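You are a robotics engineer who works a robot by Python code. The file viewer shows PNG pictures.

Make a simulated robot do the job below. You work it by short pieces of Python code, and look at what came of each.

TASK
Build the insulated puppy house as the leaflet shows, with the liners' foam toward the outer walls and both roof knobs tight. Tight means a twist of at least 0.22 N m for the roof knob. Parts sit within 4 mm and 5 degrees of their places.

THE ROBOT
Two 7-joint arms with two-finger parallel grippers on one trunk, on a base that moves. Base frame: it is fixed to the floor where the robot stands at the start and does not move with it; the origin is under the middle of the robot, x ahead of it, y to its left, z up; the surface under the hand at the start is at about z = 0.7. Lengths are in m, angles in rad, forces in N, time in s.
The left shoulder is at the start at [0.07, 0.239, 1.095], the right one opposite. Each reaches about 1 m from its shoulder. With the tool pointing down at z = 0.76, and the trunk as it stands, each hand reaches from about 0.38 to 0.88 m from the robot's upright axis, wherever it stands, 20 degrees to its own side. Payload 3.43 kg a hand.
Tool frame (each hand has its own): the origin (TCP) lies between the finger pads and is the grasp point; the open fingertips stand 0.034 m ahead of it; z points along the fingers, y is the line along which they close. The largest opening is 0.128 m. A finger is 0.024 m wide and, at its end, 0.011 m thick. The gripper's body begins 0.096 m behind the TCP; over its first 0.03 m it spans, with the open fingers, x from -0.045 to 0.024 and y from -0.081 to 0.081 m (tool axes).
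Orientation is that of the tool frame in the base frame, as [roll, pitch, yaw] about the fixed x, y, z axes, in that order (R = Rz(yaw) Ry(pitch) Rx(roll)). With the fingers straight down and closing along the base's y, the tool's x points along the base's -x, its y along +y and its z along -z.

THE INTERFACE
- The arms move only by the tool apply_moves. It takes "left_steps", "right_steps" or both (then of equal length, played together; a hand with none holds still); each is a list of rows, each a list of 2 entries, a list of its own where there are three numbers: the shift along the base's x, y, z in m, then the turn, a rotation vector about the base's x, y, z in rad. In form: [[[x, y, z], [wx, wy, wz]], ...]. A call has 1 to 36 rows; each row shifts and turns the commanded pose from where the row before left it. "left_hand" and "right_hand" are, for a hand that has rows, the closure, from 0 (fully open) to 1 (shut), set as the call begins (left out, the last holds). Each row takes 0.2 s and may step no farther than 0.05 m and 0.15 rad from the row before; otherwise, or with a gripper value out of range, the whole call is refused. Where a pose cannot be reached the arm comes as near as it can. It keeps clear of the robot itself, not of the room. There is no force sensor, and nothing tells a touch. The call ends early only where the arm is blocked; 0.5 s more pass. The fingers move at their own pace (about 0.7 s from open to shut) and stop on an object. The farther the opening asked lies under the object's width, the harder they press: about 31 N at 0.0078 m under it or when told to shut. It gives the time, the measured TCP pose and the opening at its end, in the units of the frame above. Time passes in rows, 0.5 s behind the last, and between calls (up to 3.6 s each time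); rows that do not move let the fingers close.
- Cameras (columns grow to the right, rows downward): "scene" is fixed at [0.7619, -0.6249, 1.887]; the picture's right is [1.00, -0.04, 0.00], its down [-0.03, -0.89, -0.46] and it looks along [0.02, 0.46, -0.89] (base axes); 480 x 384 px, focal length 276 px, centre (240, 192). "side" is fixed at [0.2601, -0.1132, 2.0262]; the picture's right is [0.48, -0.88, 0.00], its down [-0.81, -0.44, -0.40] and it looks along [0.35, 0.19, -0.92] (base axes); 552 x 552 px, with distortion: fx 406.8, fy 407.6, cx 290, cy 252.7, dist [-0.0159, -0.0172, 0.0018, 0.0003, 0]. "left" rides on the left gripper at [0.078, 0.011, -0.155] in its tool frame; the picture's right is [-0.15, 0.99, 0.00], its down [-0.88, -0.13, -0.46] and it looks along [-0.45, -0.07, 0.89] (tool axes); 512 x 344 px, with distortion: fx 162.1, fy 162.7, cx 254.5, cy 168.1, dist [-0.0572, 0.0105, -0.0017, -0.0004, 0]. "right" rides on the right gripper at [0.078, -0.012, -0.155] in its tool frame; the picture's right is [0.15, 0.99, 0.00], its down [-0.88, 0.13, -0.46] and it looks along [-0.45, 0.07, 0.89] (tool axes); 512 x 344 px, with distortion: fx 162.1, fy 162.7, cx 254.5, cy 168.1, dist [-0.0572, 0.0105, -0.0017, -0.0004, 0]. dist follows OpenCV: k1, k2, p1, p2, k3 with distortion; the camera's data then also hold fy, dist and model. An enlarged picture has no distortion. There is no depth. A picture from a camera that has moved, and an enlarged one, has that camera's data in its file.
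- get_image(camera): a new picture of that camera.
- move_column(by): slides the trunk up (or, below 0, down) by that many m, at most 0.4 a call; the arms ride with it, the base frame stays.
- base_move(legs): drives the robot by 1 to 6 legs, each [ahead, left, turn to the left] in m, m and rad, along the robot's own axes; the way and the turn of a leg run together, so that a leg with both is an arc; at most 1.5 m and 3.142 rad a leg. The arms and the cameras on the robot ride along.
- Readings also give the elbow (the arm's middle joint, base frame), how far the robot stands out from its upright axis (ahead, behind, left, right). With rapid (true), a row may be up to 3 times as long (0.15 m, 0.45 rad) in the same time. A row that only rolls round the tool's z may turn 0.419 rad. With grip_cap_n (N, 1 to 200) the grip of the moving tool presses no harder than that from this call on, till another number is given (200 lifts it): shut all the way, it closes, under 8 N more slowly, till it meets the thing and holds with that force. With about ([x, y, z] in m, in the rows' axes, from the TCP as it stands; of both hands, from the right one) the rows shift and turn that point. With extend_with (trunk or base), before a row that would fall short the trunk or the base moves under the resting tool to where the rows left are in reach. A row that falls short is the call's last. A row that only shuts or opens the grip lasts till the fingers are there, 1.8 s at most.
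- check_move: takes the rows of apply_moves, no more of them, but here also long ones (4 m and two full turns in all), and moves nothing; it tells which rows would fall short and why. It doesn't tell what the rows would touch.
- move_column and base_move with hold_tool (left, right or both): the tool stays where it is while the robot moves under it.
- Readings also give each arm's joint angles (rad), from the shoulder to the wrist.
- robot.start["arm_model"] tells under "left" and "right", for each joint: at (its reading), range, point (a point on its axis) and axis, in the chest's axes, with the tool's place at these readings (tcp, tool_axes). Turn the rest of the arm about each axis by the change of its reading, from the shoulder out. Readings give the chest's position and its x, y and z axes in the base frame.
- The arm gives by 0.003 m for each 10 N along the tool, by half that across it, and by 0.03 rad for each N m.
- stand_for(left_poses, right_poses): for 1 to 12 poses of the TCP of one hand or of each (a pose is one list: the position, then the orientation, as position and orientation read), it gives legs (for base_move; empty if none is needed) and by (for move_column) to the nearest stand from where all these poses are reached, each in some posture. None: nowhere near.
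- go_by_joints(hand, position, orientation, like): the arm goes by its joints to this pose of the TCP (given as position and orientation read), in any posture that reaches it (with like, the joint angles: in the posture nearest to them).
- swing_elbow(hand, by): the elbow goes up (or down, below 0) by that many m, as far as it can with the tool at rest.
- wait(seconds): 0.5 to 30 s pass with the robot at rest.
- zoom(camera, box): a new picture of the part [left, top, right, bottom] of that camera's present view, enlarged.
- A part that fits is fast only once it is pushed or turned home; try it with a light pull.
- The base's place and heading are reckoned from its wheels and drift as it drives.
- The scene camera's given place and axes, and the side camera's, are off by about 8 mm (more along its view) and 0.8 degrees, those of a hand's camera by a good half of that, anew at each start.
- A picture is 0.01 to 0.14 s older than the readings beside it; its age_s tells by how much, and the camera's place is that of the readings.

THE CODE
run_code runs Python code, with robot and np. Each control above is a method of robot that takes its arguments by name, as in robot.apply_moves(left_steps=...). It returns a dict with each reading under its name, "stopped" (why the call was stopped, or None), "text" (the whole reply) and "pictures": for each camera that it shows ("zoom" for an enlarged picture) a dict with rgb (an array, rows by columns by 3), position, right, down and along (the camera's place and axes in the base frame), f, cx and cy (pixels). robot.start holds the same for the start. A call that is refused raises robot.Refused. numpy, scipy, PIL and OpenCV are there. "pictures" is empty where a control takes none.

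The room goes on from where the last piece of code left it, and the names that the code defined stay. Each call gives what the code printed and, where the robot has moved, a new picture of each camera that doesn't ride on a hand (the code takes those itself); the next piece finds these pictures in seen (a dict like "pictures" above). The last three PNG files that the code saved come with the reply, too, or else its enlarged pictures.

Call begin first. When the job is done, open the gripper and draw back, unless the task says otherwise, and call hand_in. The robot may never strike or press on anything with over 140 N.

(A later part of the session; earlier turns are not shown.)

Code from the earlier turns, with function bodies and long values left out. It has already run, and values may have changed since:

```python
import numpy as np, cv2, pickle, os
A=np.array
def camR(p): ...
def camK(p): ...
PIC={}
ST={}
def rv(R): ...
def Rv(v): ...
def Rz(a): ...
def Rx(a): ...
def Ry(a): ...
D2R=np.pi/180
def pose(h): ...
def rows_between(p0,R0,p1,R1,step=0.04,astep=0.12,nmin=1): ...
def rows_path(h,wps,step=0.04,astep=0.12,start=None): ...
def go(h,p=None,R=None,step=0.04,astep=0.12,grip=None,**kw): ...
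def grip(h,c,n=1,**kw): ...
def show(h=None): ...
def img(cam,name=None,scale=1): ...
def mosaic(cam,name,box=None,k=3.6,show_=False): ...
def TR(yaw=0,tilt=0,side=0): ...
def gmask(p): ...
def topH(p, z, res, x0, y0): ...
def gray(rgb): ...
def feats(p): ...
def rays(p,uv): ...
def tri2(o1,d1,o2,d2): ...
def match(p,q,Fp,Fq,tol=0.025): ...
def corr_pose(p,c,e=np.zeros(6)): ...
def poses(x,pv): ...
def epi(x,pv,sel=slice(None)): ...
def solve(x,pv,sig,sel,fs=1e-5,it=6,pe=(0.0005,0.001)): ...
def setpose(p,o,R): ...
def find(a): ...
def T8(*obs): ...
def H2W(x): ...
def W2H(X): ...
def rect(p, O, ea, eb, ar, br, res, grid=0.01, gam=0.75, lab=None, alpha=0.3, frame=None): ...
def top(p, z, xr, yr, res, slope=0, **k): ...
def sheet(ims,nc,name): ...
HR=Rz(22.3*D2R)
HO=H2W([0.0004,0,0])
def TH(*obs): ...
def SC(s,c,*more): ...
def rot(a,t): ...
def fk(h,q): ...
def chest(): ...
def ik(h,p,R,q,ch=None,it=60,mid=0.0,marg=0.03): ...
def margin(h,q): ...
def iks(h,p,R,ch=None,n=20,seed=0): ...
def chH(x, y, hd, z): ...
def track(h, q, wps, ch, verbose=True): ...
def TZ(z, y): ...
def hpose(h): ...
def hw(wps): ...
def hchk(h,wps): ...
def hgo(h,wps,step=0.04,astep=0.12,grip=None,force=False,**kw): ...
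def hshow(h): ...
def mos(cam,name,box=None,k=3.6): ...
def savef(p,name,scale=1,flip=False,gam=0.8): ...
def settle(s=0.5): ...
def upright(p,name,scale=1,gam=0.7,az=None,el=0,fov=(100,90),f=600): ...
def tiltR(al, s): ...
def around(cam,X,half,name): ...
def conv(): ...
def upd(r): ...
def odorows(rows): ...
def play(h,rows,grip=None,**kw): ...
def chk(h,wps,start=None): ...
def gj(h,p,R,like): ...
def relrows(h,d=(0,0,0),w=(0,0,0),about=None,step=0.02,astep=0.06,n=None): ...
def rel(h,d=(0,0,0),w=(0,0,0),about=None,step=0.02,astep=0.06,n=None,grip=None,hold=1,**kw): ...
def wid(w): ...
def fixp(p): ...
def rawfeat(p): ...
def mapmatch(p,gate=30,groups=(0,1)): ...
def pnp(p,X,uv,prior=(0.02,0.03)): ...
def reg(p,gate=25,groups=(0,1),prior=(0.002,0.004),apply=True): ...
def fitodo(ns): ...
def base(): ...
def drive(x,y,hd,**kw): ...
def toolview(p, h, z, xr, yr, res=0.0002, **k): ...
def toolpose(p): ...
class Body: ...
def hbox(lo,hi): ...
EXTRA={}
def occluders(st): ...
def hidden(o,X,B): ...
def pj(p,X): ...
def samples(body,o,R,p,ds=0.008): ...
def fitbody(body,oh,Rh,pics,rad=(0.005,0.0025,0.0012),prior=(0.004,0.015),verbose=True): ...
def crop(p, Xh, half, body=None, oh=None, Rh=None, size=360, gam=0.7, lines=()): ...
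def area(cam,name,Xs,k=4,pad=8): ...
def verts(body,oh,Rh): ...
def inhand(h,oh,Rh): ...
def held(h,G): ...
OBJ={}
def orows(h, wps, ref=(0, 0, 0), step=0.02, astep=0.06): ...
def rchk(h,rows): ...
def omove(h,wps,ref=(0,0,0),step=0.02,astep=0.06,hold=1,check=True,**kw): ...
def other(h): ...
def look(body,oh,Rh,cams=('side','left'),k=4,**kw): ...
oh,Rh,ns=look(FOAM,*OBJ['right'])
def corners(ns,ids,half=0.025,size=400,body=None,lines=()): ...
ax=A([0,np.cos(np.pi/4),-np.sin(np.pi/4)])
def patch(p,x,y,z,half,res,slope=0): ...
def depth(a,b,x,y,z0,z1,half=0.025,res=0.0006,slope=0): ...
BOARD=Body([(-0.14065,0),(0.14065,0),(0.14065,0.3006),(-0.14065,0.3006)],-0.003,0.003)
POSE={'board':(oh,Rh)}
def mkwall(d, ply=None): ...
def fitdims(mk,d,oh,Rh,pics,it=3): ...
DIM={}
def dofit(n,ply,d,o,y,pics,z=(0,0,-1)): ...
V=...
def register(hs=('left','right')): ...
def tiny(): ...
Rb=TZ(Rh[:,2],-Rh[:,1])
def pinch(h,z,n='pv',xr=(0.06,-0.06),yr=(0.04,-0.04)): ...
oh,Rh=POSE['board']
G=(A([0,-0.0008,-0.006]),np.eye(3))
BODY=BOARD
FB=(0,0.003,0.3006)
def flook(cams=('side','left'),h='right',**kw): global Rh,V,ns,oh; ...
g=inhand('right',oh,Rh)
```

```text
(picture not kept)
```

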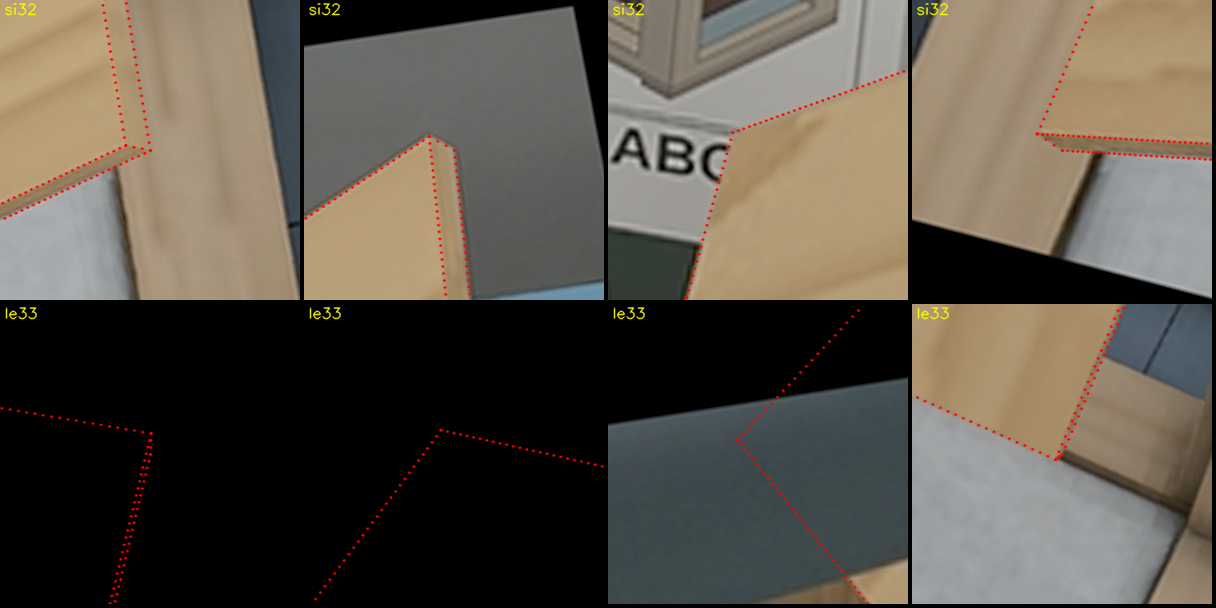

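```python
omove('right',[((0,0.10,1.06),tiltR(45,-1)),((0,0.11,0.9),tiltR(40,-1)),((0,0.122,0.785),tiltR(32,-1))],FB)
hgo('left',[((0.02,0.12,1.17),TR(0,8))]); settle(); flook()
omove('right',[((0,0.130,0.76),tiltR(27,-1))],FB,step=0.01,astep=0.03); flook()
omove('right',[((0,0.140,0.753),tiltR(20,-1))],FB,step=0.008,astep=0.03); flook(); corners(ns,(4,5,6,7),body=BODY,size=300)
```

```text
lag mm [ 0.1 -0.5 -1.3] mrad [ 4.6 -1.5  0.1] w 0.0055 q [ 1.21  0.78 -1.61  1.82 -1.26  0.44  0.81] elb [-0.13 -0.63  1.15]
reg le35 n 453 inl [(0, 345, 395), (1, 42, 58)] d mm [ 0.9  0.3 -0.1] mrad [ 0.1 -1.   0.8] sd [0.2 0.1 0.1 0.1 0.3 0.1]
fit [('si34', 209, 200, 0.2), ('le35', 127, 125, 0.2)] d mm [ 0.6 -1.3  1.1] mrad [6.3 0.5 0.9] sd [0.1 0.1 0.3 1.2 1.4 0.9]
[[-0.1401, -0.1343, 0.9454], [0.1412, -0.1341, 0.9453], [0.1409, 0.1218, 0.7876], [-0.1404, 0.1216, 0.7878]]
lag mm [1.3 1.6 1.4] mrad [-6.9  5.4 -5. ] w 0.0055 q [ 1.    0.76 -1.47  1.72 -1.12  0.44  0.52] elb [-0.16 -0.63  1.1 ]
reg le37 n 444 inl [(0, 338, 385), (1, 42, 59)] d mm [ 1.   0.3 -0.2] mrad [ 0.1 -1.   0.8] sd [0.2 0.1 0.1 0.1 0.3 0.1]
fit [('si36', 210, 204, 0.24), ('le37', 131, 130, 0.21)] d mm [-0.   0.8 -0.1] mrad [-6.4  6.  -4.8] sd [0.1 0.1 0.3 1.4 1.6 0.9]
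[[-0.1407, -0.1364, 0.8972], [0.1406, -0.1377, 0.8955], [0.1411, 0.1292, 0.7574], [-0.1402, 0.1306, 0.759]]
lag mm [-0.5 -0.  -0.1] mrad [ 1.4 -6.3  2.4] w 0.0055 q [ 0.75  0.7  -1.23  1.58 -0.92  0.54  0.14] elb [-0.2  -0.62  1.03]
reg le39 n 448 inl [(0, 344, 391), (1, 38, 57)] d mm [ 1.   0.3 -0.2] mrad [ 0.1 -1.   0.8] sd [0.2 0.1 0.1 0.2 0.3 0.1]
fit [('si38', 206, 197, 0.29), ('le39', 138, 138, 0.22)] d mm [0.3 1.5 0. ] mrad [ 2.4 -5.1  4. ] sd [0.1 0.1 0.4 1.7 2.  0.9]
[[-0.1404, -0.1415, 0.8551], [0.1409, -0.1404, 0.8565], [0.1403, 0.1423, 0.7544], [-0.141, 0.1412, 0.753]]
at 207 s; pictures: scene, side, t.png, b.png
```

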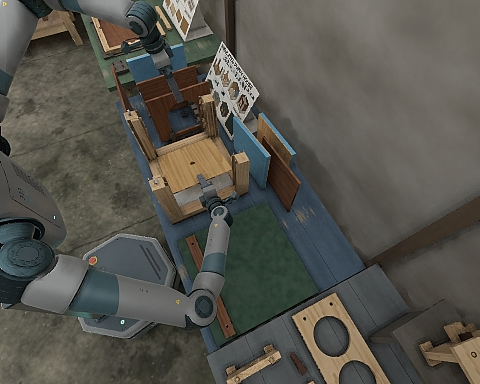

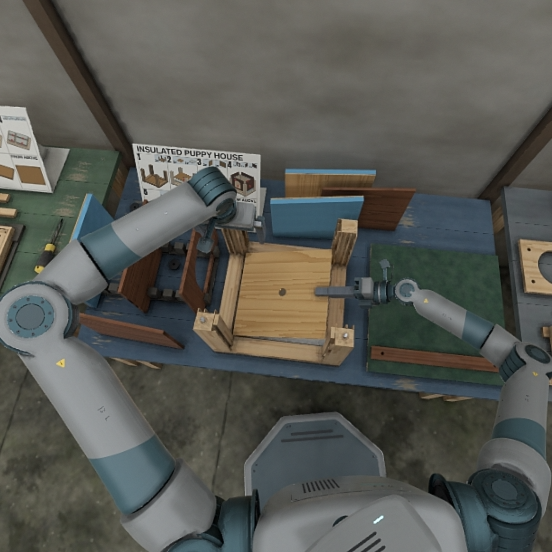

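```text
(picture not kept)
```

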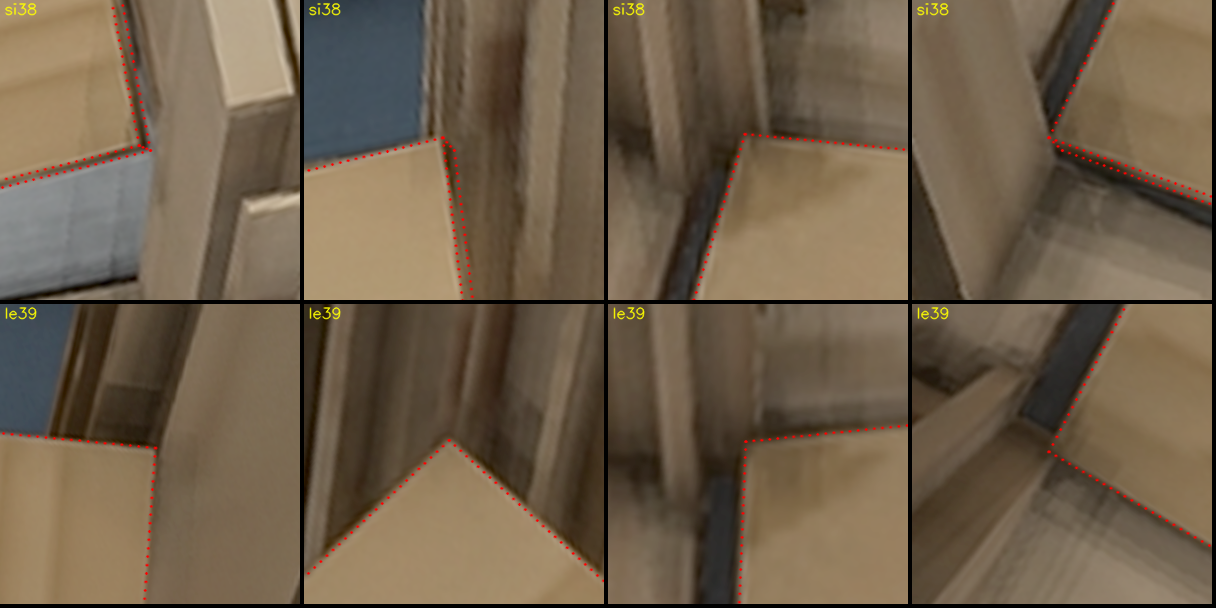

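```python
def soften(h,Rn,ref,g=0.5):
    oh,Rh=OBJ[h]; P=oh+Rh@A(ref); R2=Rv(rv(Rh@Rn.T)*g)@Rn; OBJ[h]=(P-R2@A(ref),R2)
soften('right',tiltR(20,-1),FB)
omove('right',[((0,0.1465,0.749),tiltR(13,-1))],FB,step=0.008,astep=0.03); flook()
soften('right',tiltR(13,-1),FB)
omove('right',[((0,0.149,0.7435),tiltR(9,-1))],FB,step=0.004,astep=0.015); flook(); hshow('right'); corners(ns,(4,5,6,7),body=BODY,size=300); savef(ns[1],'a',0.6,True)
```

```text
lag mm [-1.3  1.2 -1.9] mrad [-1.   4.2  1.6] w 0.0055 q [ 0.58  0.62 -1.05  1.41 -0.78  0.68 -0.13] elb [-0.23 -0.6   0.98]
reg le41 n 446 inl [(0, 336, 381), (1, 48, 65)] d mm [ 1.1  0.3 -0.1] mrad [ 0.2 -0.7  0.8] sd [0.2 0.1 0.1 0.2 0.3 0.2]
fit [('si40', 191, 188, 0.41), ('le41', 134, 134, 0.24)] d mm [-1.  0. -1.] mrad [-1.   1.6  0.6] sd [0.2 0.2 0.4 2.3 2.3 0.9]
[[-0.1416, -0.1465, 0.8159], [0.1397, -0.1463, 0.8154], [0.1394, 0.1466, 0.7475], [-0.1419, 0.1464, 0.748]]
lag mm [1.5 0.2 1.3] mrad [ 2.7 -2.3  0.5] w 0.0055 q [ 0.52  0.55 -0.96  1.27 -0.71  0.8  -0.29] elb [-0.25 -0.58  0.96]
reg le43 n 425 inl [(0, 324, 371), (1, 34, 54)] d mm [ 0.9  0.2 -0.3] mrad [ 0.2 -1.2  0.9] sd [0.2 0.1 0.1 0.2 0.4 0.2]
fit [('si42', 189, 182, 0.41), ('le43', 132, 132, 0.27)] d mm [ 1.4 -0.4  0.3] mrad [ 4.  -1.2  1.2] sd [0.2 0.1 0.5 2.8 2.6 0.9]
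[[-0.1393, -0.1485, 0.7907], [0.142, -0.1481, 0.791], [0.1417, 0.1489, 0.7452], [-0.1396, 0.1486, 0.7448]]
right H [ 0.0008 -0.1411  0.7931] z [ 0.0013  0.9878 -0.1556] y [ 0.0039 -0.1556 -0.9878] w 0.0055 q [ 0.52  0.55 -0.96  1.27 -0.71  0.8  -0.29] elb [-0.249 -0.576  0.96 ]
at 211 s; pictures: scene, side, t.png, b.png, a.png
```

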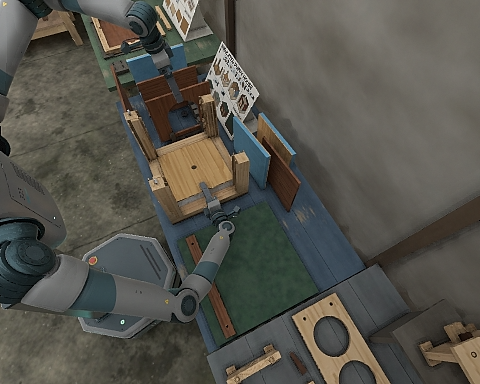

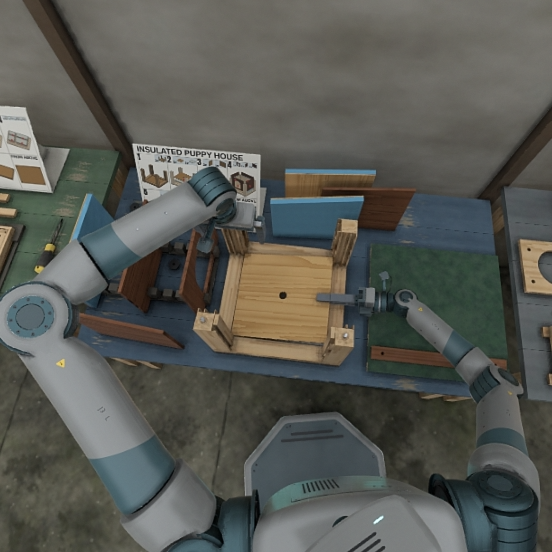

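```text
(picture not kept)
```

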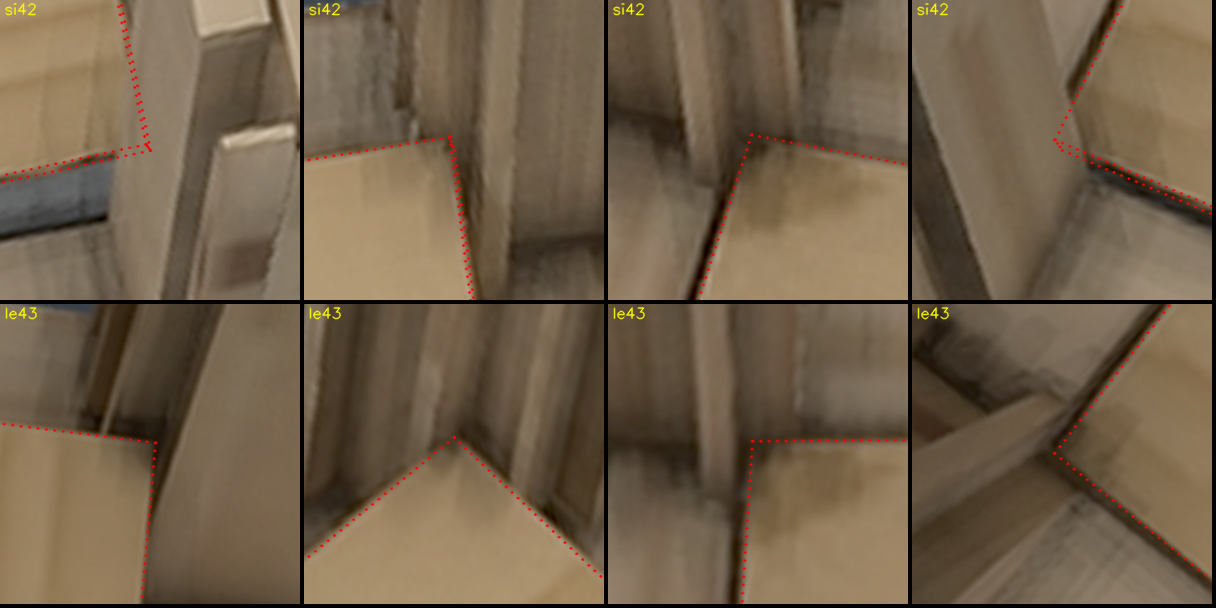

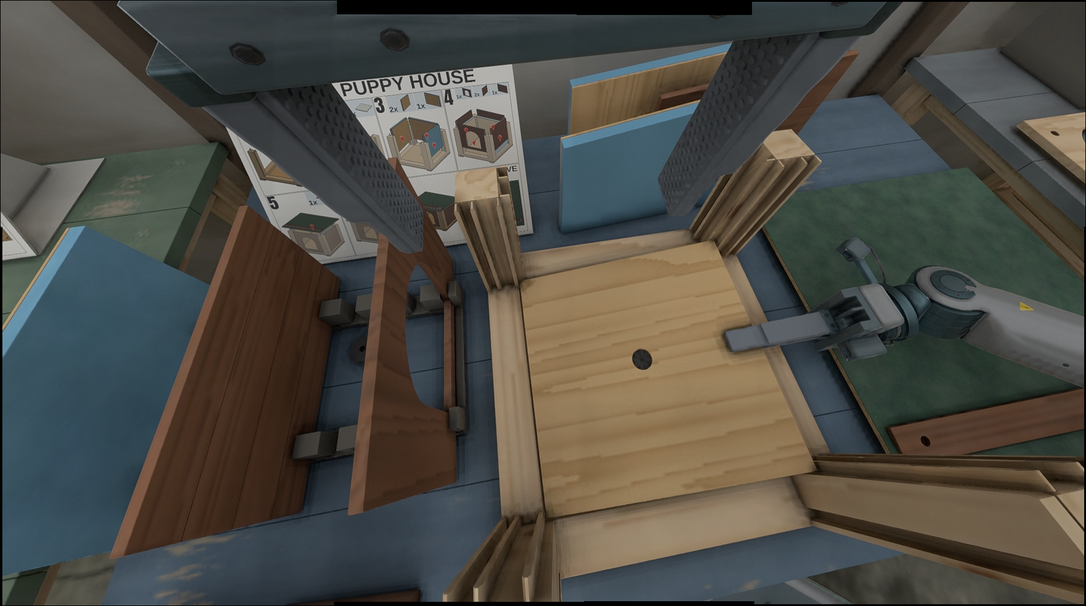

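```python
rel('right',(-0.0009,0.0008,-0.003),step=0.0015); OBJ['right']=(oh+A([-0.0009,0.0008,-0.003]),Rh); flook()
nrm=-tiltR(9,-1)[:,1]
w=0.006
for i in range(6):
    w+=0.008; rel('right',nrm*0.004,n=1,hold=1,grip=wid(w))
hshow('right'); flook(); corners(ns,(4,5,6,7),body=BODY,size=300)
```

```text
reg le45 n 466 inl [(0, 344, 389), (1, 56, 77)] d mm [ 1.   0.2 -0.2] mrad [ 0.1 -1.   0.8] sd [0.2 0.1 0.1 0.2 0.3 0.1]
fit [('si44', 187, 185, 0.41), ('le45', 132, 132, 0.24)] d mm [-0.3 -0.6 -0. ] mrad [ 3.7  1.2 -0.9] sd [0.2 0.1 0.5 2.8 2.6 0.9]
[[-0.1405, -0.1481, 0.7878], [0.1408, -0.148, 0.7878], [0.1407, 0.1492, 0.7431], [-0.1406, 0.1491, 0.7431]]
right H [-0.0014 -0.1366  0.8142] z [ 0.0031  0.9872 -0.1595] y [ 0.0025 -0.1595 -0.9872] w 0.0539 q [ 0.54  0.58 -0.99  1.35 -0.73  0.75 -0.22] elb [-0.244 -0.587  0.963]
reg le47 n 430 inl [(0, 322, 372), (1, 43, 58)] d mm [ 1.   0.2 -0.3] mrad [ 0.2 -1.2  0.9] sd [0.2 0.1 0.1 0.2 0.3 0.1]
fit [('si46', 183, 182, 0.41), ('le47', 131, 131, 0.2)] d mm [0.4 0.4 0.4] mrad [-3.5  1.6  1.1] sd [0.2 0.2 0.5 2.8 2.6 0.9]
[[-0.1401, -0.1479, 0.7885], [0.1412, -0.1475, 0.788], [0.1407, 0.1496, 0.7423], [-0.1406, 0.1492, 0.7427]]
at 215 s; pictures: scene, side, t.png, b.png
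```

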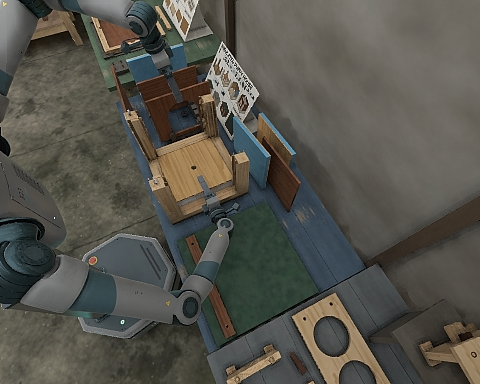

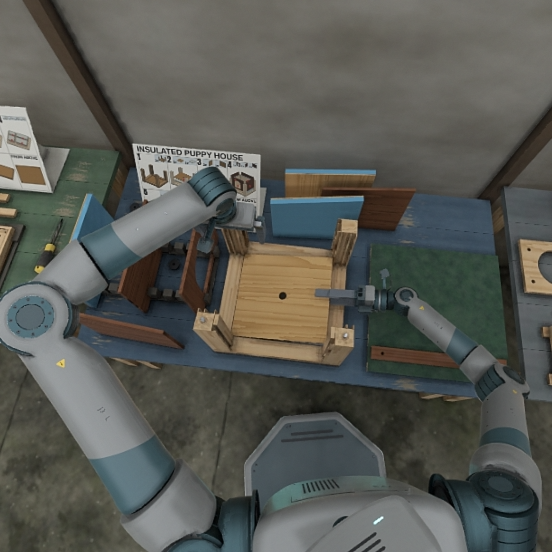

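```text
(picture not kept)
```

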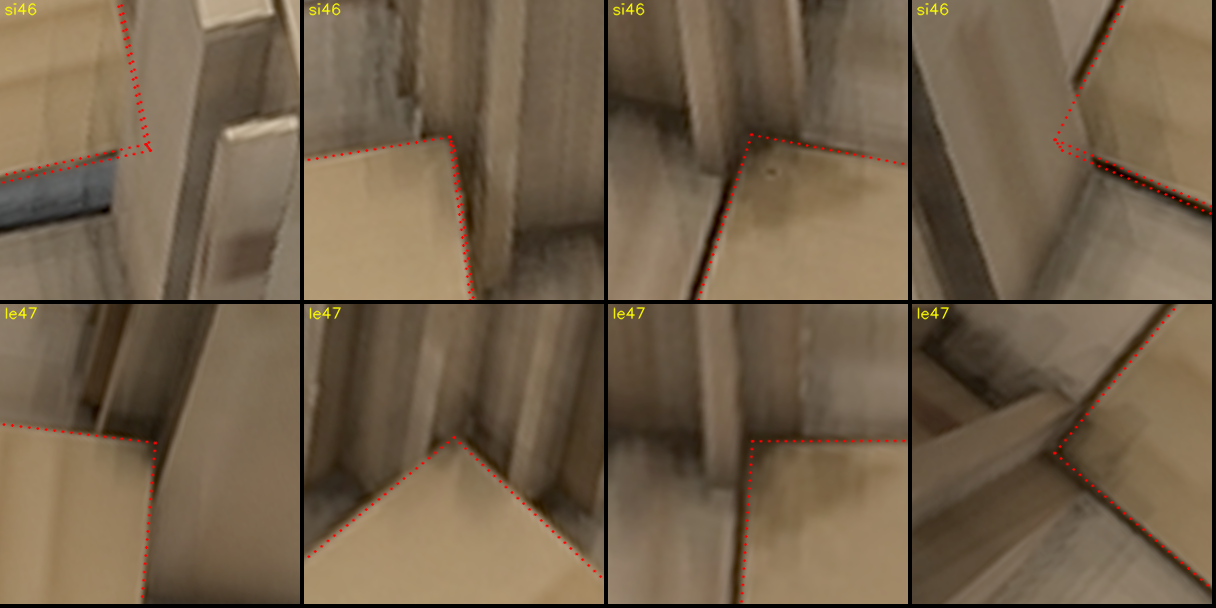

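```python
E=A([0,-0.1477,0.788])
rel('right',(0,0,0),(-36*D2R,0,0),about=E,step=0.006,astep=0.04); hshow('right'); flook()
rel('right',-ax*0.02+A([0,-0.0012,-0.013]),step=0.003)
rel('right',-ax*0.010+A([0,-0.0003,-0.008]),step=0.002); hshow('right')
OBJ['right']=(A([0,0.1497,0.7422])-tiltR(4.7,-1)@A(FB),tiltR(4.7,-1)); flook(); corners(ns,(4,5,6,7),body=BODY,size=300)
```

```text
right H [-0.0007 -0.1238  0.804 ] z [ 0.0054  0.7094 -0.7048] y [ 0.0045 -0.7048 -0.7093] w 0.0539 q [ 1.19  0.62 -1.84  1.61 -1.45  0.38  0.92] elb [-0.113 -0.569  1.13 ]
reg le49 n 445 inl [(0, 320, 374), (1, 54, 71)] d mm [ 1.   0.3 -0.2] mrad [ 0.1 -1.1  0.8] sd [0.2 0.1 0.1 0.2 0.3 0.1]
fit [('si48', 173, 172, 0.38), ('le49', 133, 133, 0.09)] d mm [-0.   1.2 -1.3] mrad [ 1.2 -0.6 -0.4] sd [0.2 0.2 0.5 2.8 2.6 0.9]
[[-0.1401, -0.1466, 0.7871], [0.1412, -0.1463, 0.7868], [0.1408, 0.1508, 0.7414], [-0.1405, 0.1505, 0.7417]]
right H [-0.0002 -0.1461  0.8026] z [ 0.0047  0.7079 -0.7063] y [ 0.0024 -0.7063 -0.7079] w 0.0539 q [ 1.17  0.66 -1.82  1.63 -1.42  0.4   0.86] elb [-0.119 -0.589  1.132]
reg le51 n 423 inl [(0, 308, 349), (1, 53, 74)] d mm [ 0.8  0.2 -0.2] mrad [ 0.  -1.1  0.8] sd [0.2 0.1 0.1 0.2 0.3 0.1]
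fit [('si50', 158, 158, 0.38), ('le51', 131, 131, 0.12)] d mm [0.5 1.4 0.6] mrad [-3.4  1.5  1.1] sd [0.2 0.2 0.5 3.2 2.8 0.9]
[[-0.1402, -0.1487, 0.7677], [0.1411, -0.1484, 0.7673], [0.1407, 0.1511, 0.7416], [-0.1406, 0.1508, 0.742]]
at 222 s; pictures: scene, side, t.png, b.png
```

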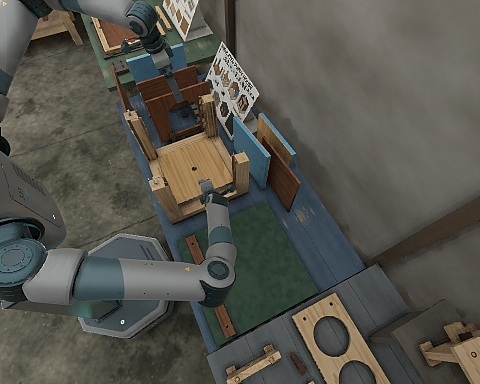

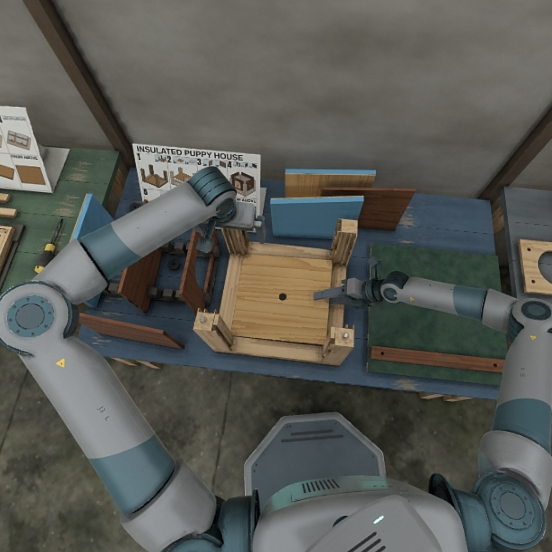

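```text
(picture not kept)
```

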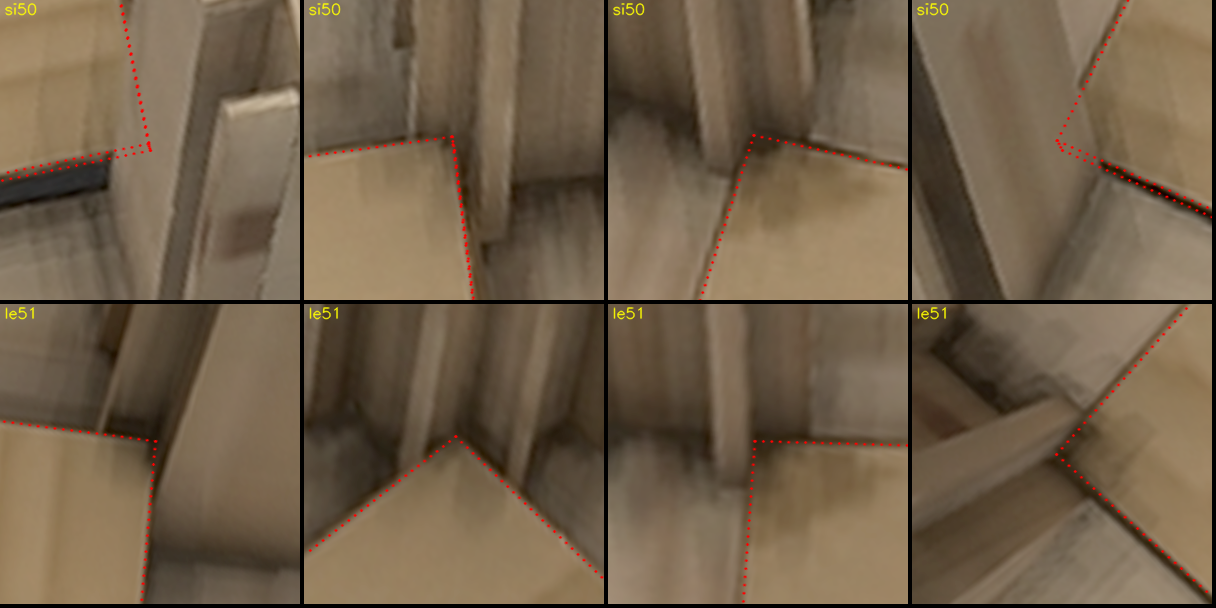

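```python
rel('right',-ax*0.006+A([0,0,-0.003]),step=0.0015)
rel('right',-ax*0.016,step=0.002,hold=3)
hgo('right',[((0,-0.25,0.93),tiltR(45,-1)),((-0.02,-0.28,1.22),tiltR(60,-1))]); hshow('right')
area('side','s',[(0.2,0.2,0.75),(-0.2,-0.2,0.75),(0.2,-0.2,0.75),(-0.2,0.2,0.75)]); reg(mos('left','l'),gate=8)
for x,y in[(0.11,0.12),(-0.11,0.12),(0.11,-0.12),(-0.11,-0.12),(0.04,0)]: print(x,y,depth('s','l',x,y,0.735,0.765))
sheet([top(n,0.7475,(-0.2,0.2),(-0.21,0.21),0.0006,grid=0.05) for n in('s','l')],2,'a')
```

```text
right H [-0.0195 -0.2782  1.2191] z [-0.0018  0.4983 -0.867 ] y [ 0.0051 -0.867  -0.4983] w 0.0538 q [ 1.92  0.96 -1.62  1.97 -1.1   1.23  1.18] elb [-0.171 -0.694  1.368]
reg l n 493 inl [(0, 355, 406), (1, 65, 87)] d mm [ 0.7  0.2 -0.2] mrad [ 0.1 -1.4  0.9] sd [0.2 0.1 0.1 0.2 0.3 0.1]
0.11 0.12 (0.7445, 0.94)
-0.11 0.12 (0.747, 0.97)
0.11 -0.12 (0.743, 0.94)
-0.11 -0.12 (0.7465, 0.96)
0.04 0 (0.747, 0.99)
at 229 s; pictures: scene, side, a.png
```

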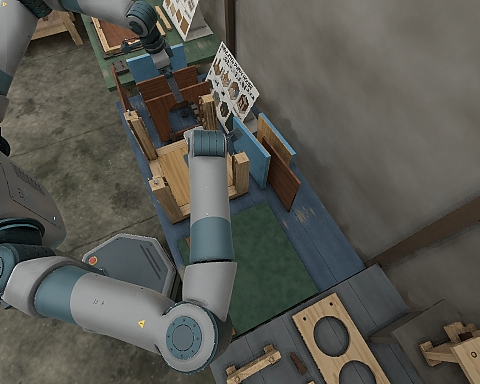

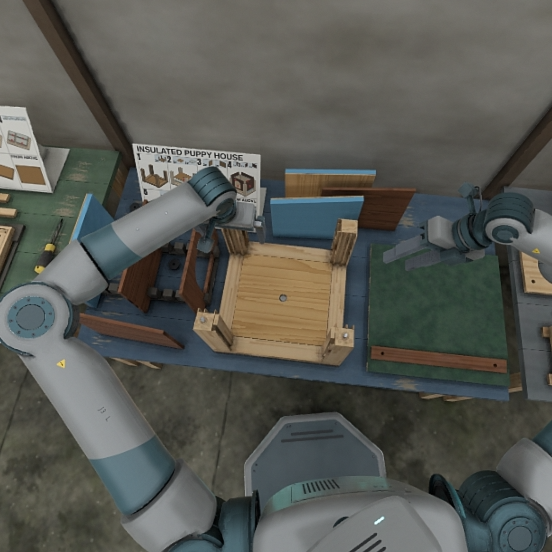

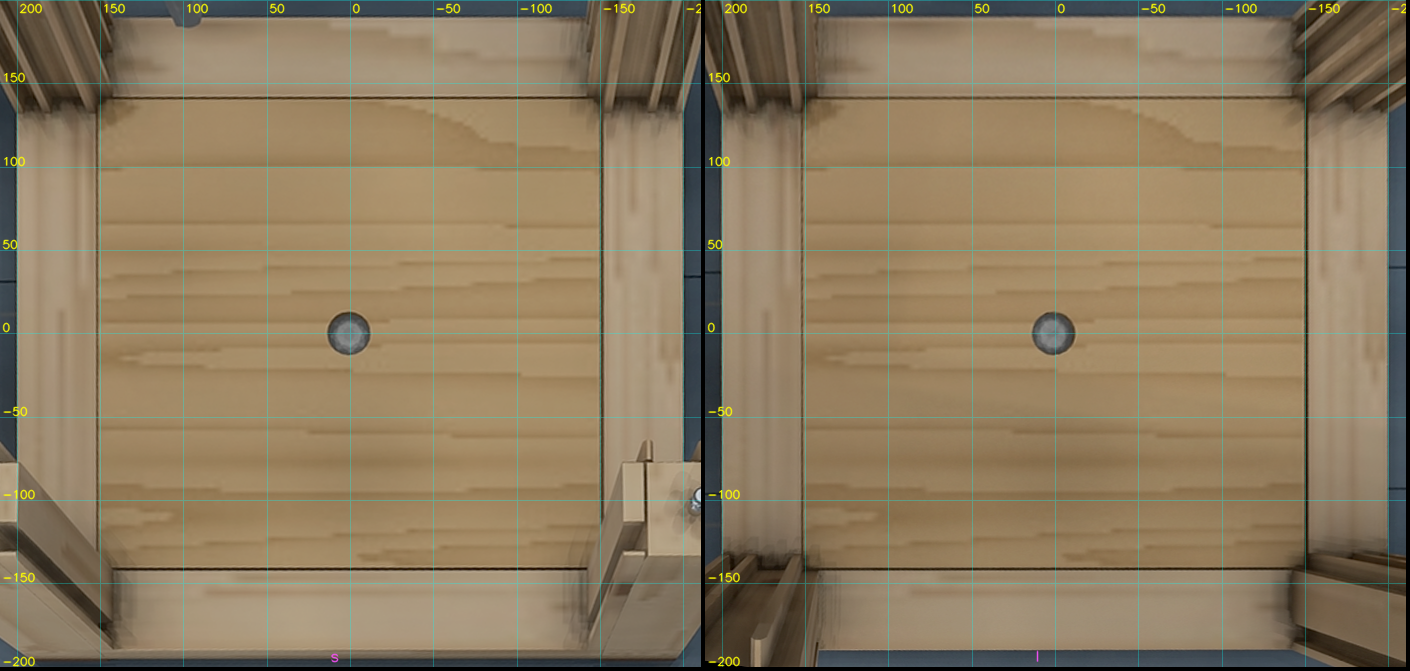

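```python
src13 = r'''
POSTS=[(0.166,0.176),(0.166,-0.176),(-0.166,0.176),(-0.166,-0.176)]
def postpatch(p,x,y,half,res=0.0003):
    if isinstance(p,str): p=PIC[p]
    n=int(2*half/res); z=1.005-0.14*x; M=np.stack([HR@A([0,res,0]),HR@A([res,0,-0.14*res]),H2W([x-half,y-half,z+half*0.14])-A(p['position'])],1)
    g=cv2.warpPerspective(cv2.cvtColor(p['rgb'],cv2.COLOR_RGB2GRAY).astype(np.float32),camK(p)[0]@camR(p).T@M,(n,n),flags=cv2.WARP_INVERSE_MAP|cv2.INTER_CUBIC)
    return cv2.GaussianBlur(g,(0,0),1)-cv2.GaussianBlur(g,(0,0),6)
if 'PREF' not in globals(): PREF=[postpatch('S0',x,y,0.0255) for x,y in POSTS]
def housecheck(p=None,apply=False):
    global HO,HR
    if p is None: p=area('side','hs',[(sx*0.2,sy*0.21,1.005-0.14*sx*0.2) for sx in(1,-1) for sy in(1,-1)])
    out=[]
    for (x,y),T in zip(POSTS,PREF):
        c=cv2.matchTemplate(postpatch(p,x,y,0.0255+0.009),T,cv2.TM_CCOEFF_NORMED); i,j=np.unravel_index(c.argmax(),c.shape); i=np.clip(i,1,c.shape[0]-2); j=np.clip(j,1,c.shape[1]-2)
        di=0.5*(c[i-1,j]-c[i+1,j])/(c[i-1,j]-2*c[i,j]+c[i+1,j]); dj=0.5*(c[i,j-1]-c[i,j+1])/(c[i,j-1]-2*c[i,j]+c[i,j+1])
        out.append(((i+di)*0.0003-0.009,(j+dj)*0.0003-0.009,c[i,j]))
    out=A(out); print('posts dx,dy mm,ncc',np.c_[out[:,:2]*1000,out[:,2]].round(2).tolist())
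    return out
SLOT=dict(linL=((0,0.16765,0.7475),TZ((0,0,-1),(0,1,0))),linR=((0,-0.16765,0.7475),TZ((0,0,-1),(0,-1,0))),linB=((0.15765,0,0.7475),TZ((0,0,-1),(1,0,0))))
def grasp_pose(n,s,overlap):
    (w,h0,h1,t),ply=DIM[n]; oh,Rh=POSE[n]; xc=w*(h1-h0)/(6*(h0+h1)); ht=(h0+h1)/2+(h1-h0)*xc/w
    return oh+Rh@A([xc,0,-ht+overlap-0.034]),Rh@np.diag([s,s,1.])
def topfit(h,n,overlap,name='pv'):
    # centre line of the panel's top edge in the tool frame, from the hand's own camera
    (w,h0,h1,t),ply=DIM[n]; p=mos(h,name,box=[190,0,330,230]); tp,tR=toolpose(p); oh,Rh=POSE[n]
    sl=(h1-h0)/w*np.sign((HR.T@tR)[:,0]@Rh[:,0])
    im=rect(p,[0,0,0.034-overlap],[0,1,0],[1,0,-sl],(0.035,-0.035),(0.10,-0.04),0.00016,frame=(tp,tR)); sheet([im],1,'b')
'''
open('pan.py','w').write(src13); exec(src13)
housecheck()
hgo('left',[((-0.1,0.22,1.27),TR(0,0))]); Rp=TZ((0,0,-1),(1,-0.2,0)); hgo('right',[((-0.02,-0.3,1.27),tiltR(90,-1)),((0.0,-0.35,1.27),Rp)])
upd(robot.move_column(by=0.08)); drive(-0.43,-0.30,22); hshow('right'); hshow('left')
gp,gR=grasp_pose('lin1',-1,0.036); print(gp,gR)
print(hchk('right',[(gp+A([0,0,0.2]),gR),(gp,gR),(gp+A([0,0,0.38]),gR),((0,0.168,1.33),tiltR(90,-1)),((0,0.168,1.0),tiltR(90,-1))])); tiny()
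```

```text
posts dx,dy mm,ncc [[-5.14, -1.07, 0.05], [0.05, -0.04, 0.97], [-0.04, -0.04, 0.96], [0.01, 0.02, 0.93]]
base [-0.427 -0.297 22.022] None
right H [ 0.1937 -0.3364  1.3518] z [-0.0006  0.002  -1.    ] y [ 1.     -0.0004 -0.0006] w 0.0538 q [ 2.01  0.81 -1.56  1.78 -1.2   1.82 -0.17] elb [ 0.105 -0.654  1.492]
left H [-0.0196  0.205   1.3496] z [ 0.0009  0.0006 -1.    ] y [-0.2025  0.9793  0.0004] w 0.1281 q [-0.87  2.3   1.18  1.74  2.04 -1.65  0.64] elb [-0.339  0.319  1.549]
[ 0.2579 -0.0766  0.9553] [[-0.0658  0.9978  0.    ]
 [ 0.9978  0.0658 -0.0007]
 [-0.0007 -0.     -1.    ]]
right hand would fall short: row 5, 6 (row 5: the arm would meet the other arm; short by 0.041 m and 0.192 rad; another posture of the arm reaches the last pose; with extend_with the robot looks for a place from which the rows are in reach)
at 239 s; pictures: scene, side, t.png
```

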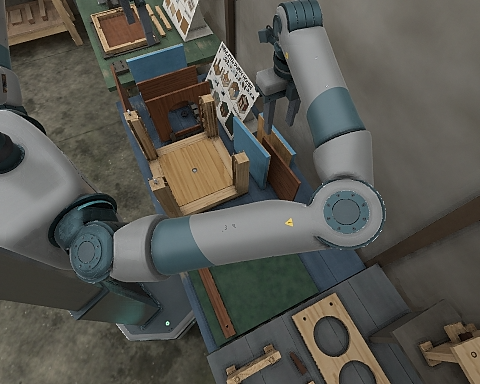

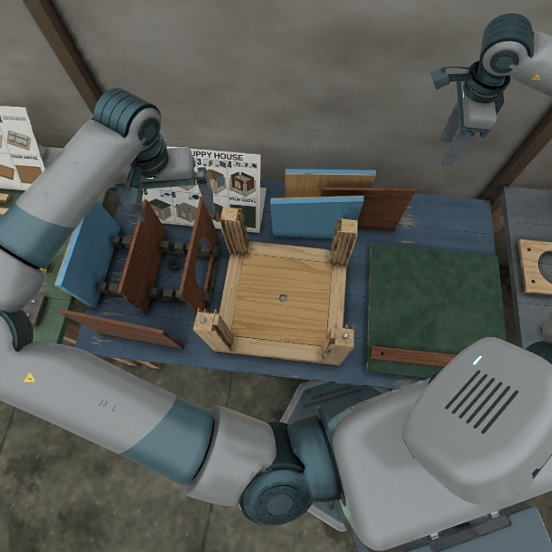

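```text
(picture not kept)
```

```python
hgo('left',[((-0.02,0.44,1.22),TR(0,0))]); hshow('left')
hgo('right',[(gp+A([0,0,0.22]),gR)],grip=wid(0.042)); settle(); register()
hgo('right',[(gp+A([0,0,0.07]),gR)],step=0.02); hgo('right',[(gp,gR)],step=0.012); settle(); hshow('right'); topfit('right','lin1',0.036)
print(hchk('right',[(gp+A([0,0,0.38]),gR),((0,0.168,1.33),tiltR(90,-1)),((0,0.168,1.0),tiltR(90,-1))]))
```

```text
left H [-0.0205  0.4377  1.2195] z [-0.001  -0.0026 -1.    ] y [ 0.001   1.     -0.0026] w 0.1281 q [-0.99  2.21  0.83  1.29  1.97 -1.43 -0.18] elb [-0.35   0.348  1.494]
reg le52 n 646 inl [(0, 353, 431), (1, 38, 215)] d mm [ 2.1  0.4 -0.1] mrad [ 0.5 -1.5 -3. ] sd [0.2 0.1 0.1 0.2 0.2 0.1]
reg le52 n 449 inl [(0, 353, 392), (1, 38, 57)] d mm [-0.  0.  0.] mrad [-0. -0. -0.] sd [0.2 0.1 0.1 0.2 0.2 0.1]
reg ri53 n 249 inl [(0, 79, 117), (1, 21, 132)] d mm [ 2.2 -0.7  1.3] mrad [-1.   0.5 -0.3] sd [0.2 0.2 0.2 0.3 0.4 0.3]
reg ri53 n 142 inl [(0, 79, 112), (1, 21, 30)] d mm [-0.  0. -0.] mrad [-0. -0. -0.] sd [0.2 0.2 0.2 0.3 0.4 0.3]
odo [ 0.0023 -0.0025 -0.0179] res [[ 0.7 -0.2  0.1 -0.7  0.8  1. ]
 [-0.7  0.2 -1.8  0.8 -0.  -0.8]]
base [-0.426 -0.296 21.938]
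right H [ 0.2581 -0.077   0.956 ] z [ 0.0007 -0.002  -1.    ] y [0.9978 0.066  0.0006] w 0.0416 q [ 1.42  0.2  -1.77  1.11 -1.61  1.3  -0.32] elb [ 0.138 -0.387  1.284]
right hand would fall short: row 3, 4 (row 3: joint 2 at its end (1 is at the shoulder); short by 0.017 m and 0.07 rad; another posture of the arm reaches the last pose; with extend_with the robot looks for a place from which the rows are in reach)
at 250 s; pictures: scene, side, b.png
```

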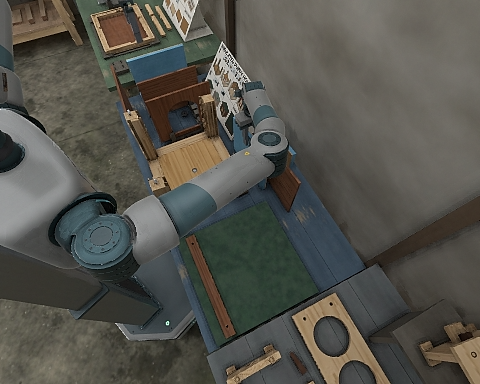

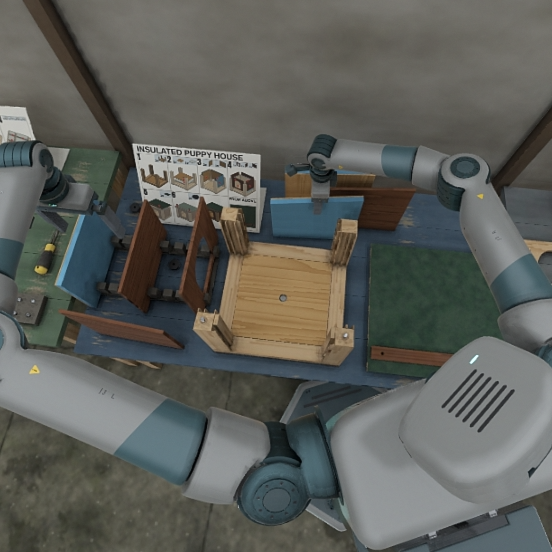

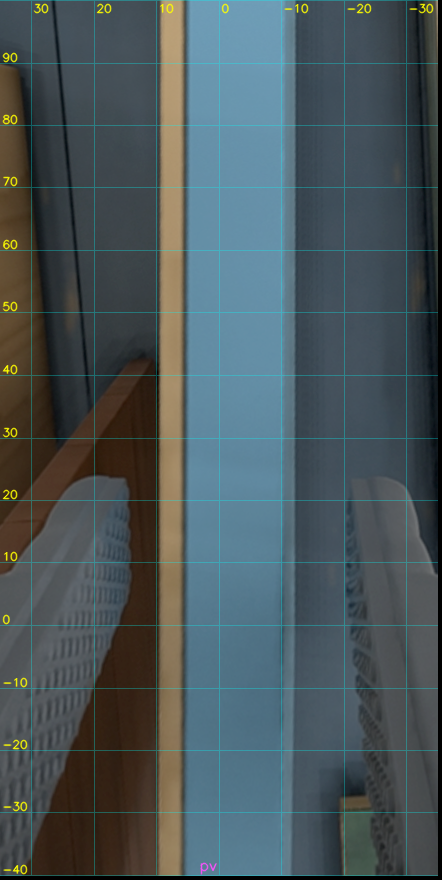

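```python
grip('right',1.0,n=6,grip_cap_n=200); hshow('right'); OBJ['right']=POSE['lin1']; BODY=mkwall(*DIM['lin1']); del EXTRA['lin1']
oh,Rh=OBJ['right']; omove('right',[(oh+A([0,0,0.03]),None)],step=0.008); omove('right',[(oh+A([0,0,0.38]),None)],step=0.03)
Wf=[hpose('right'),((0,0.168,1.33),tiltR(90,-1)),((0,0.168,1.0),tiltR(90,-1))]
for stand in [(-0.43,-0.30,22,1.36),(-0.45,-0.28,40,1.36),(-0.55,-0.2,25,1.36),(-0.55,-0.15,10,1.36)]:
    print(stand); track('right',ST['right_joint angles'],Wf[1:],chH(*stand)); track('left',ST['left_joint angles'],[((-0.05,0.44,1.22),TR(0,0))],chH(*stand))
```

```text
right H [ 0.2582 -0.0766  0.9561] z [-0.0016 -0.0001 -1.    ] y [ 0.9978  0.066  -0.0016] w 0.0196 q [ 1.42  0.2  -1.77  1.1  -1.61  1.3  -0.32] elb [ 0.138 -0.387  1.284]
lag mm [ 1.2  1.2 -2.5] mrad [ 0.1 -2.  -3. ] w 0.0196 q [ 1.46  0.21 -1.75  1.14 -1.59  1.34 -0.31] elb [ 0.14 -0.39  1.3 ]
lag mm [ 0.6 -1.1  0.2] mrad [ 3.1 -1.   3. ] w 0.0196 q [ 1.91  0.18 -1.59  1.02 -1.31  1.77 -0.39] elb [ 0.12 -0.38  1.5 ]
(-0.43, -0.3, 22, 1.36)
   [-0.     0.168  1.33 ] e 0.0342 [ 2.04 -0.37 -1.77  0.81 -0.99  1.57  1.6 ] elb [-0.02 -0.19  1.53]
   [-0.     0.168  1.   ] e 0.0155 [ 1.36 -0.37 -1.63  0.91 -1.74  1.45  1.69] elb [ 0.01 -0.18  1.28]
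   [-0.05  0.44  1.22] e 0.0000 [-0.91  2.2   0.7   1.33  2.01 -1.38 -0.2 ] elb [-0.37  0.34  1.51]
(-0.45, -0.28, 40, 1.36)
   [-0.     0.168  1.33 ] e 0.0000 [ 2.02  0.06 -1.76  1.22 -1.1   1.59  1.81] elb [ 0.05 -0.17  1.54]
   [-0.     0.168  1.   ] e 0.0000 [ 1.53  0.08 -1.86  1.32 -1.54  1.27  1.94] elb [ 0.09 -0.14  1.33]
   [-0.05  0.44  1.22] e 0.0493 [-1.12  2.54  0.98  1.28  2.01 -1.29 -0.18] elb [-0.43  0.34  1.51]
(-0.55, -0.2, 25, 1.36)
   [-0.     0.168  1.33 ] e 0.0000 [ 1.98 -0.08 -1.73  0.98 -1.13  1.65  1.48] elb [-0.06 -0.16  1.53]
   [-0.     0.168  1.   ] e 0.0000 [ 1.49 -0.05 -1.83  1.1  -1.52  1.31  1.6 ] elb [-0.02 -0.16  1.32]
   [-0.05  0.44  1.22] e 0.0000 [-1.1   2.53  0.87  1.18  2.09 -1.36 -0.06] elb [-0.38  0.39  1.51]
(-0.55, -0.15, 10, 1.36)
   [-0.     0.168  1.33 ] e 0.0000 [ 1.99 -0.32 -1.68  0.83 -1.11  1.67  1.32] elb [-0.11 -0.15  1.52]
   [-0.     0.168  1.   ] e 0.0000 [ 1.46 -0.29 -1.81  0.97 -1.54  1.34  1.44] elb [-0.07 -0.15  1.31]
   [-0.05  0.44  1.22] e 0.0000 [-0.82  2.16  0.67  1.57  1.97 -1.35  0.19] elb [-0.38  0.47  1.52]
at 256 s; pictures: scene, side
```

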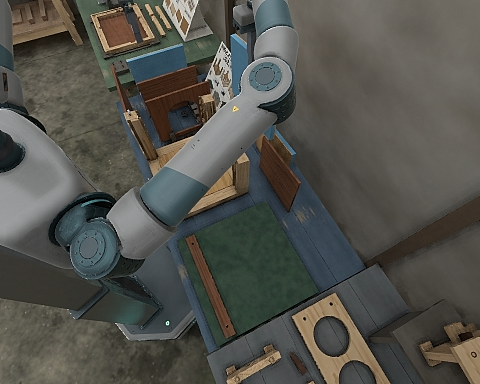

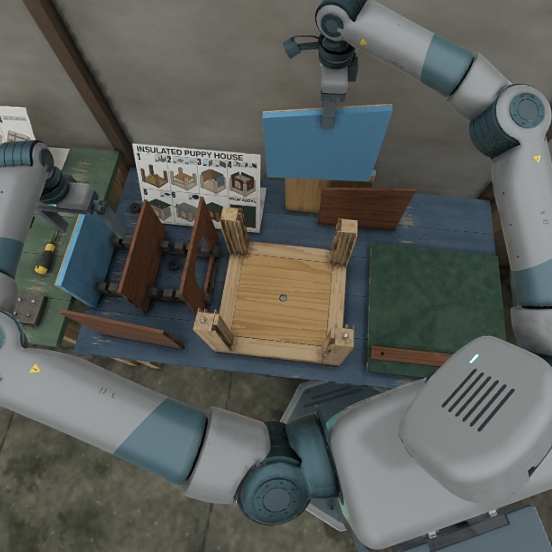

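```python
def carry(h,*stand,col=0):
    g=inhand(h,*OBJ[h]); drive(*stand)
    if col: upd(robot.move_column(by=col,hold_tool='both'))
    OBJ[h]=held(h,g); return g
g=carry('right',-0.57,-0.09,20); hshow('right'); hshow('left')
hgo('left',[((-0.02,0.44,1.22),TR(0,0))]); settle(); register(); OBJ['right']=held('right',g)
so,sR=SLOT['linL']; so=A(so); print(OBJ['right'][1]@Rz(0).T, sR)
omove('right',[((0.05,0.13,1.085),sR),((0,so[1],1.085),sR),((0,so[1],1.045),sR)],step=0.025,astep=0.1)
flook(); corners(ns,(2,3,6,7),body=BODY,size=300); savef(ns[1],'a',0.6,True)
```

```text
base [-0.567 -0.089 20.219] None
right H [0.121  0.108  1.3351] z [ 0.0025  0.0031 -1.    ] y [0.9994 0.0331 0.0026] w 0.0196 q [ 1.91  0.18 -1.59  1.02 -1.31  1.77 -0.39] elb [-0.029 -0.194  1.498]
left H [-0.1391  0.6305  1.2179] z [-0.0021 -0.0025 -1.    ] y [ 0.0355  0.9994 -0.0026] w 0.1281 q [-0.98  2.22  0.82  1.29  1.97 -1.43 -0.18] elb [-0.47   0.548  1.493]
reg le54 n 681 inl [(0, 370, 452), (1, 43, 229)] d mm [-2.   0.5  0.4] mrad [-0.5  0.6  1.5] sd [0.2 0.1 0.1 0.1 0.2 0.1]
reg le54 n 487 inl [(0, 371, 414), (1, 43, 73)] d mm [-0. -0.  0.] mrad [ 0. -0. -0.] sd [0.2 0.1 0.1 0.1 0.2 0.1]
reg ri55 n 928 inl [(0, 476, 675), (1, 27, 253)] d mm [-1.6 -1.2 -0.4] mrad [ 0.1 -0.2  1.9] sd [0.2 0.1 0.1 0.2 0.3 0.1]
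reg ri55 n 669 inl [(0, 477, 621), (1, 27, 48)] d mm [-0.  0. -0.] mrad [-0. -0.  0.] sd [0.2 0.1 0.1 0.2 0.3 0.1]
odo [ 0.0013 -0.0041 -0.0167] res [[ 0.6 -1.3 -0.6  0.4 -0.2 -0.1]
 [-0.6  1.3  0.6 -0.1  0.1 -0.5]]
base [-0.568 -0.09  20.291]
[[ 0.0341 -0.9994 -0.001 ]
 [-0.9994 -0.0341 -0.0008]
 [ 0.0007  0.001  -1.    ]] [[-1.  0.  0.]
 [ 0.  1.  0.]
 [ 0.  0. -1.]]
lag mm [-0.8  2.3  0.5] mrad [ 0.  -2.3  0.9] w 0.0196 q [ 1.98  0.11 -1.71  1.35 -1.17  1.57  1.56] elb [-0.05 -0.17  1.52]
reg le57 n 452 inl [(0, 379, 430), (1, 11, 22)] d mm [ 0.4  0.7 -0.2] mrad [-2.5  1.8 -1.3] sd [0.2 0.1 0.1 0.1 0.3 0.1]
fit [('si56', 187, 179, 0.17), ('le57', 40, 40, 0.15)] d mm [ 1.6 -2.1 -0.1] mrad [-1.3 -6.   3. ] sd [0.2 0.2 0.2 0.9 1.  1.2]
[[0.141, 0.1763, 1.2822], [-0.1408, 0.1755, 1.3199], [-0.1392, 0.1751, 1.044], [0.1424, 0.176, 1.0457]]
at 267 s; pictures: scene, side, t.png, b.png, a.png
```

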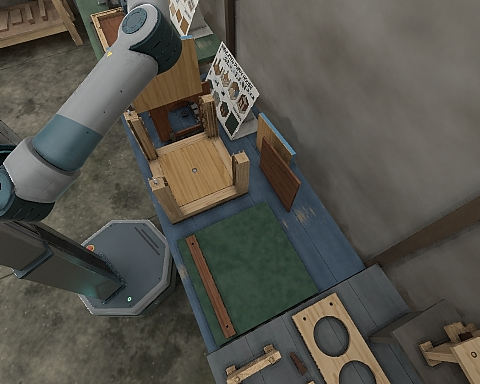

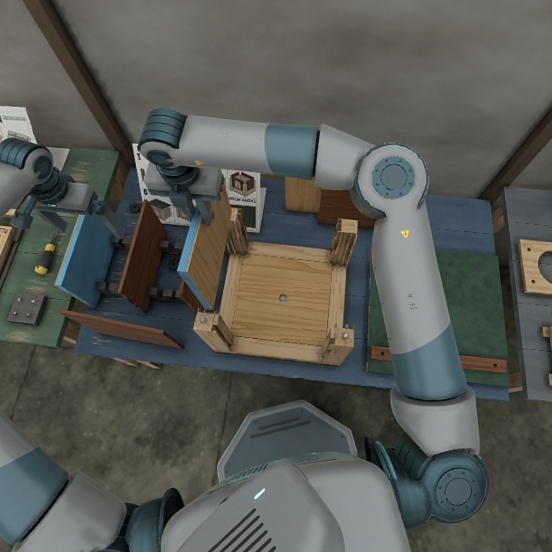

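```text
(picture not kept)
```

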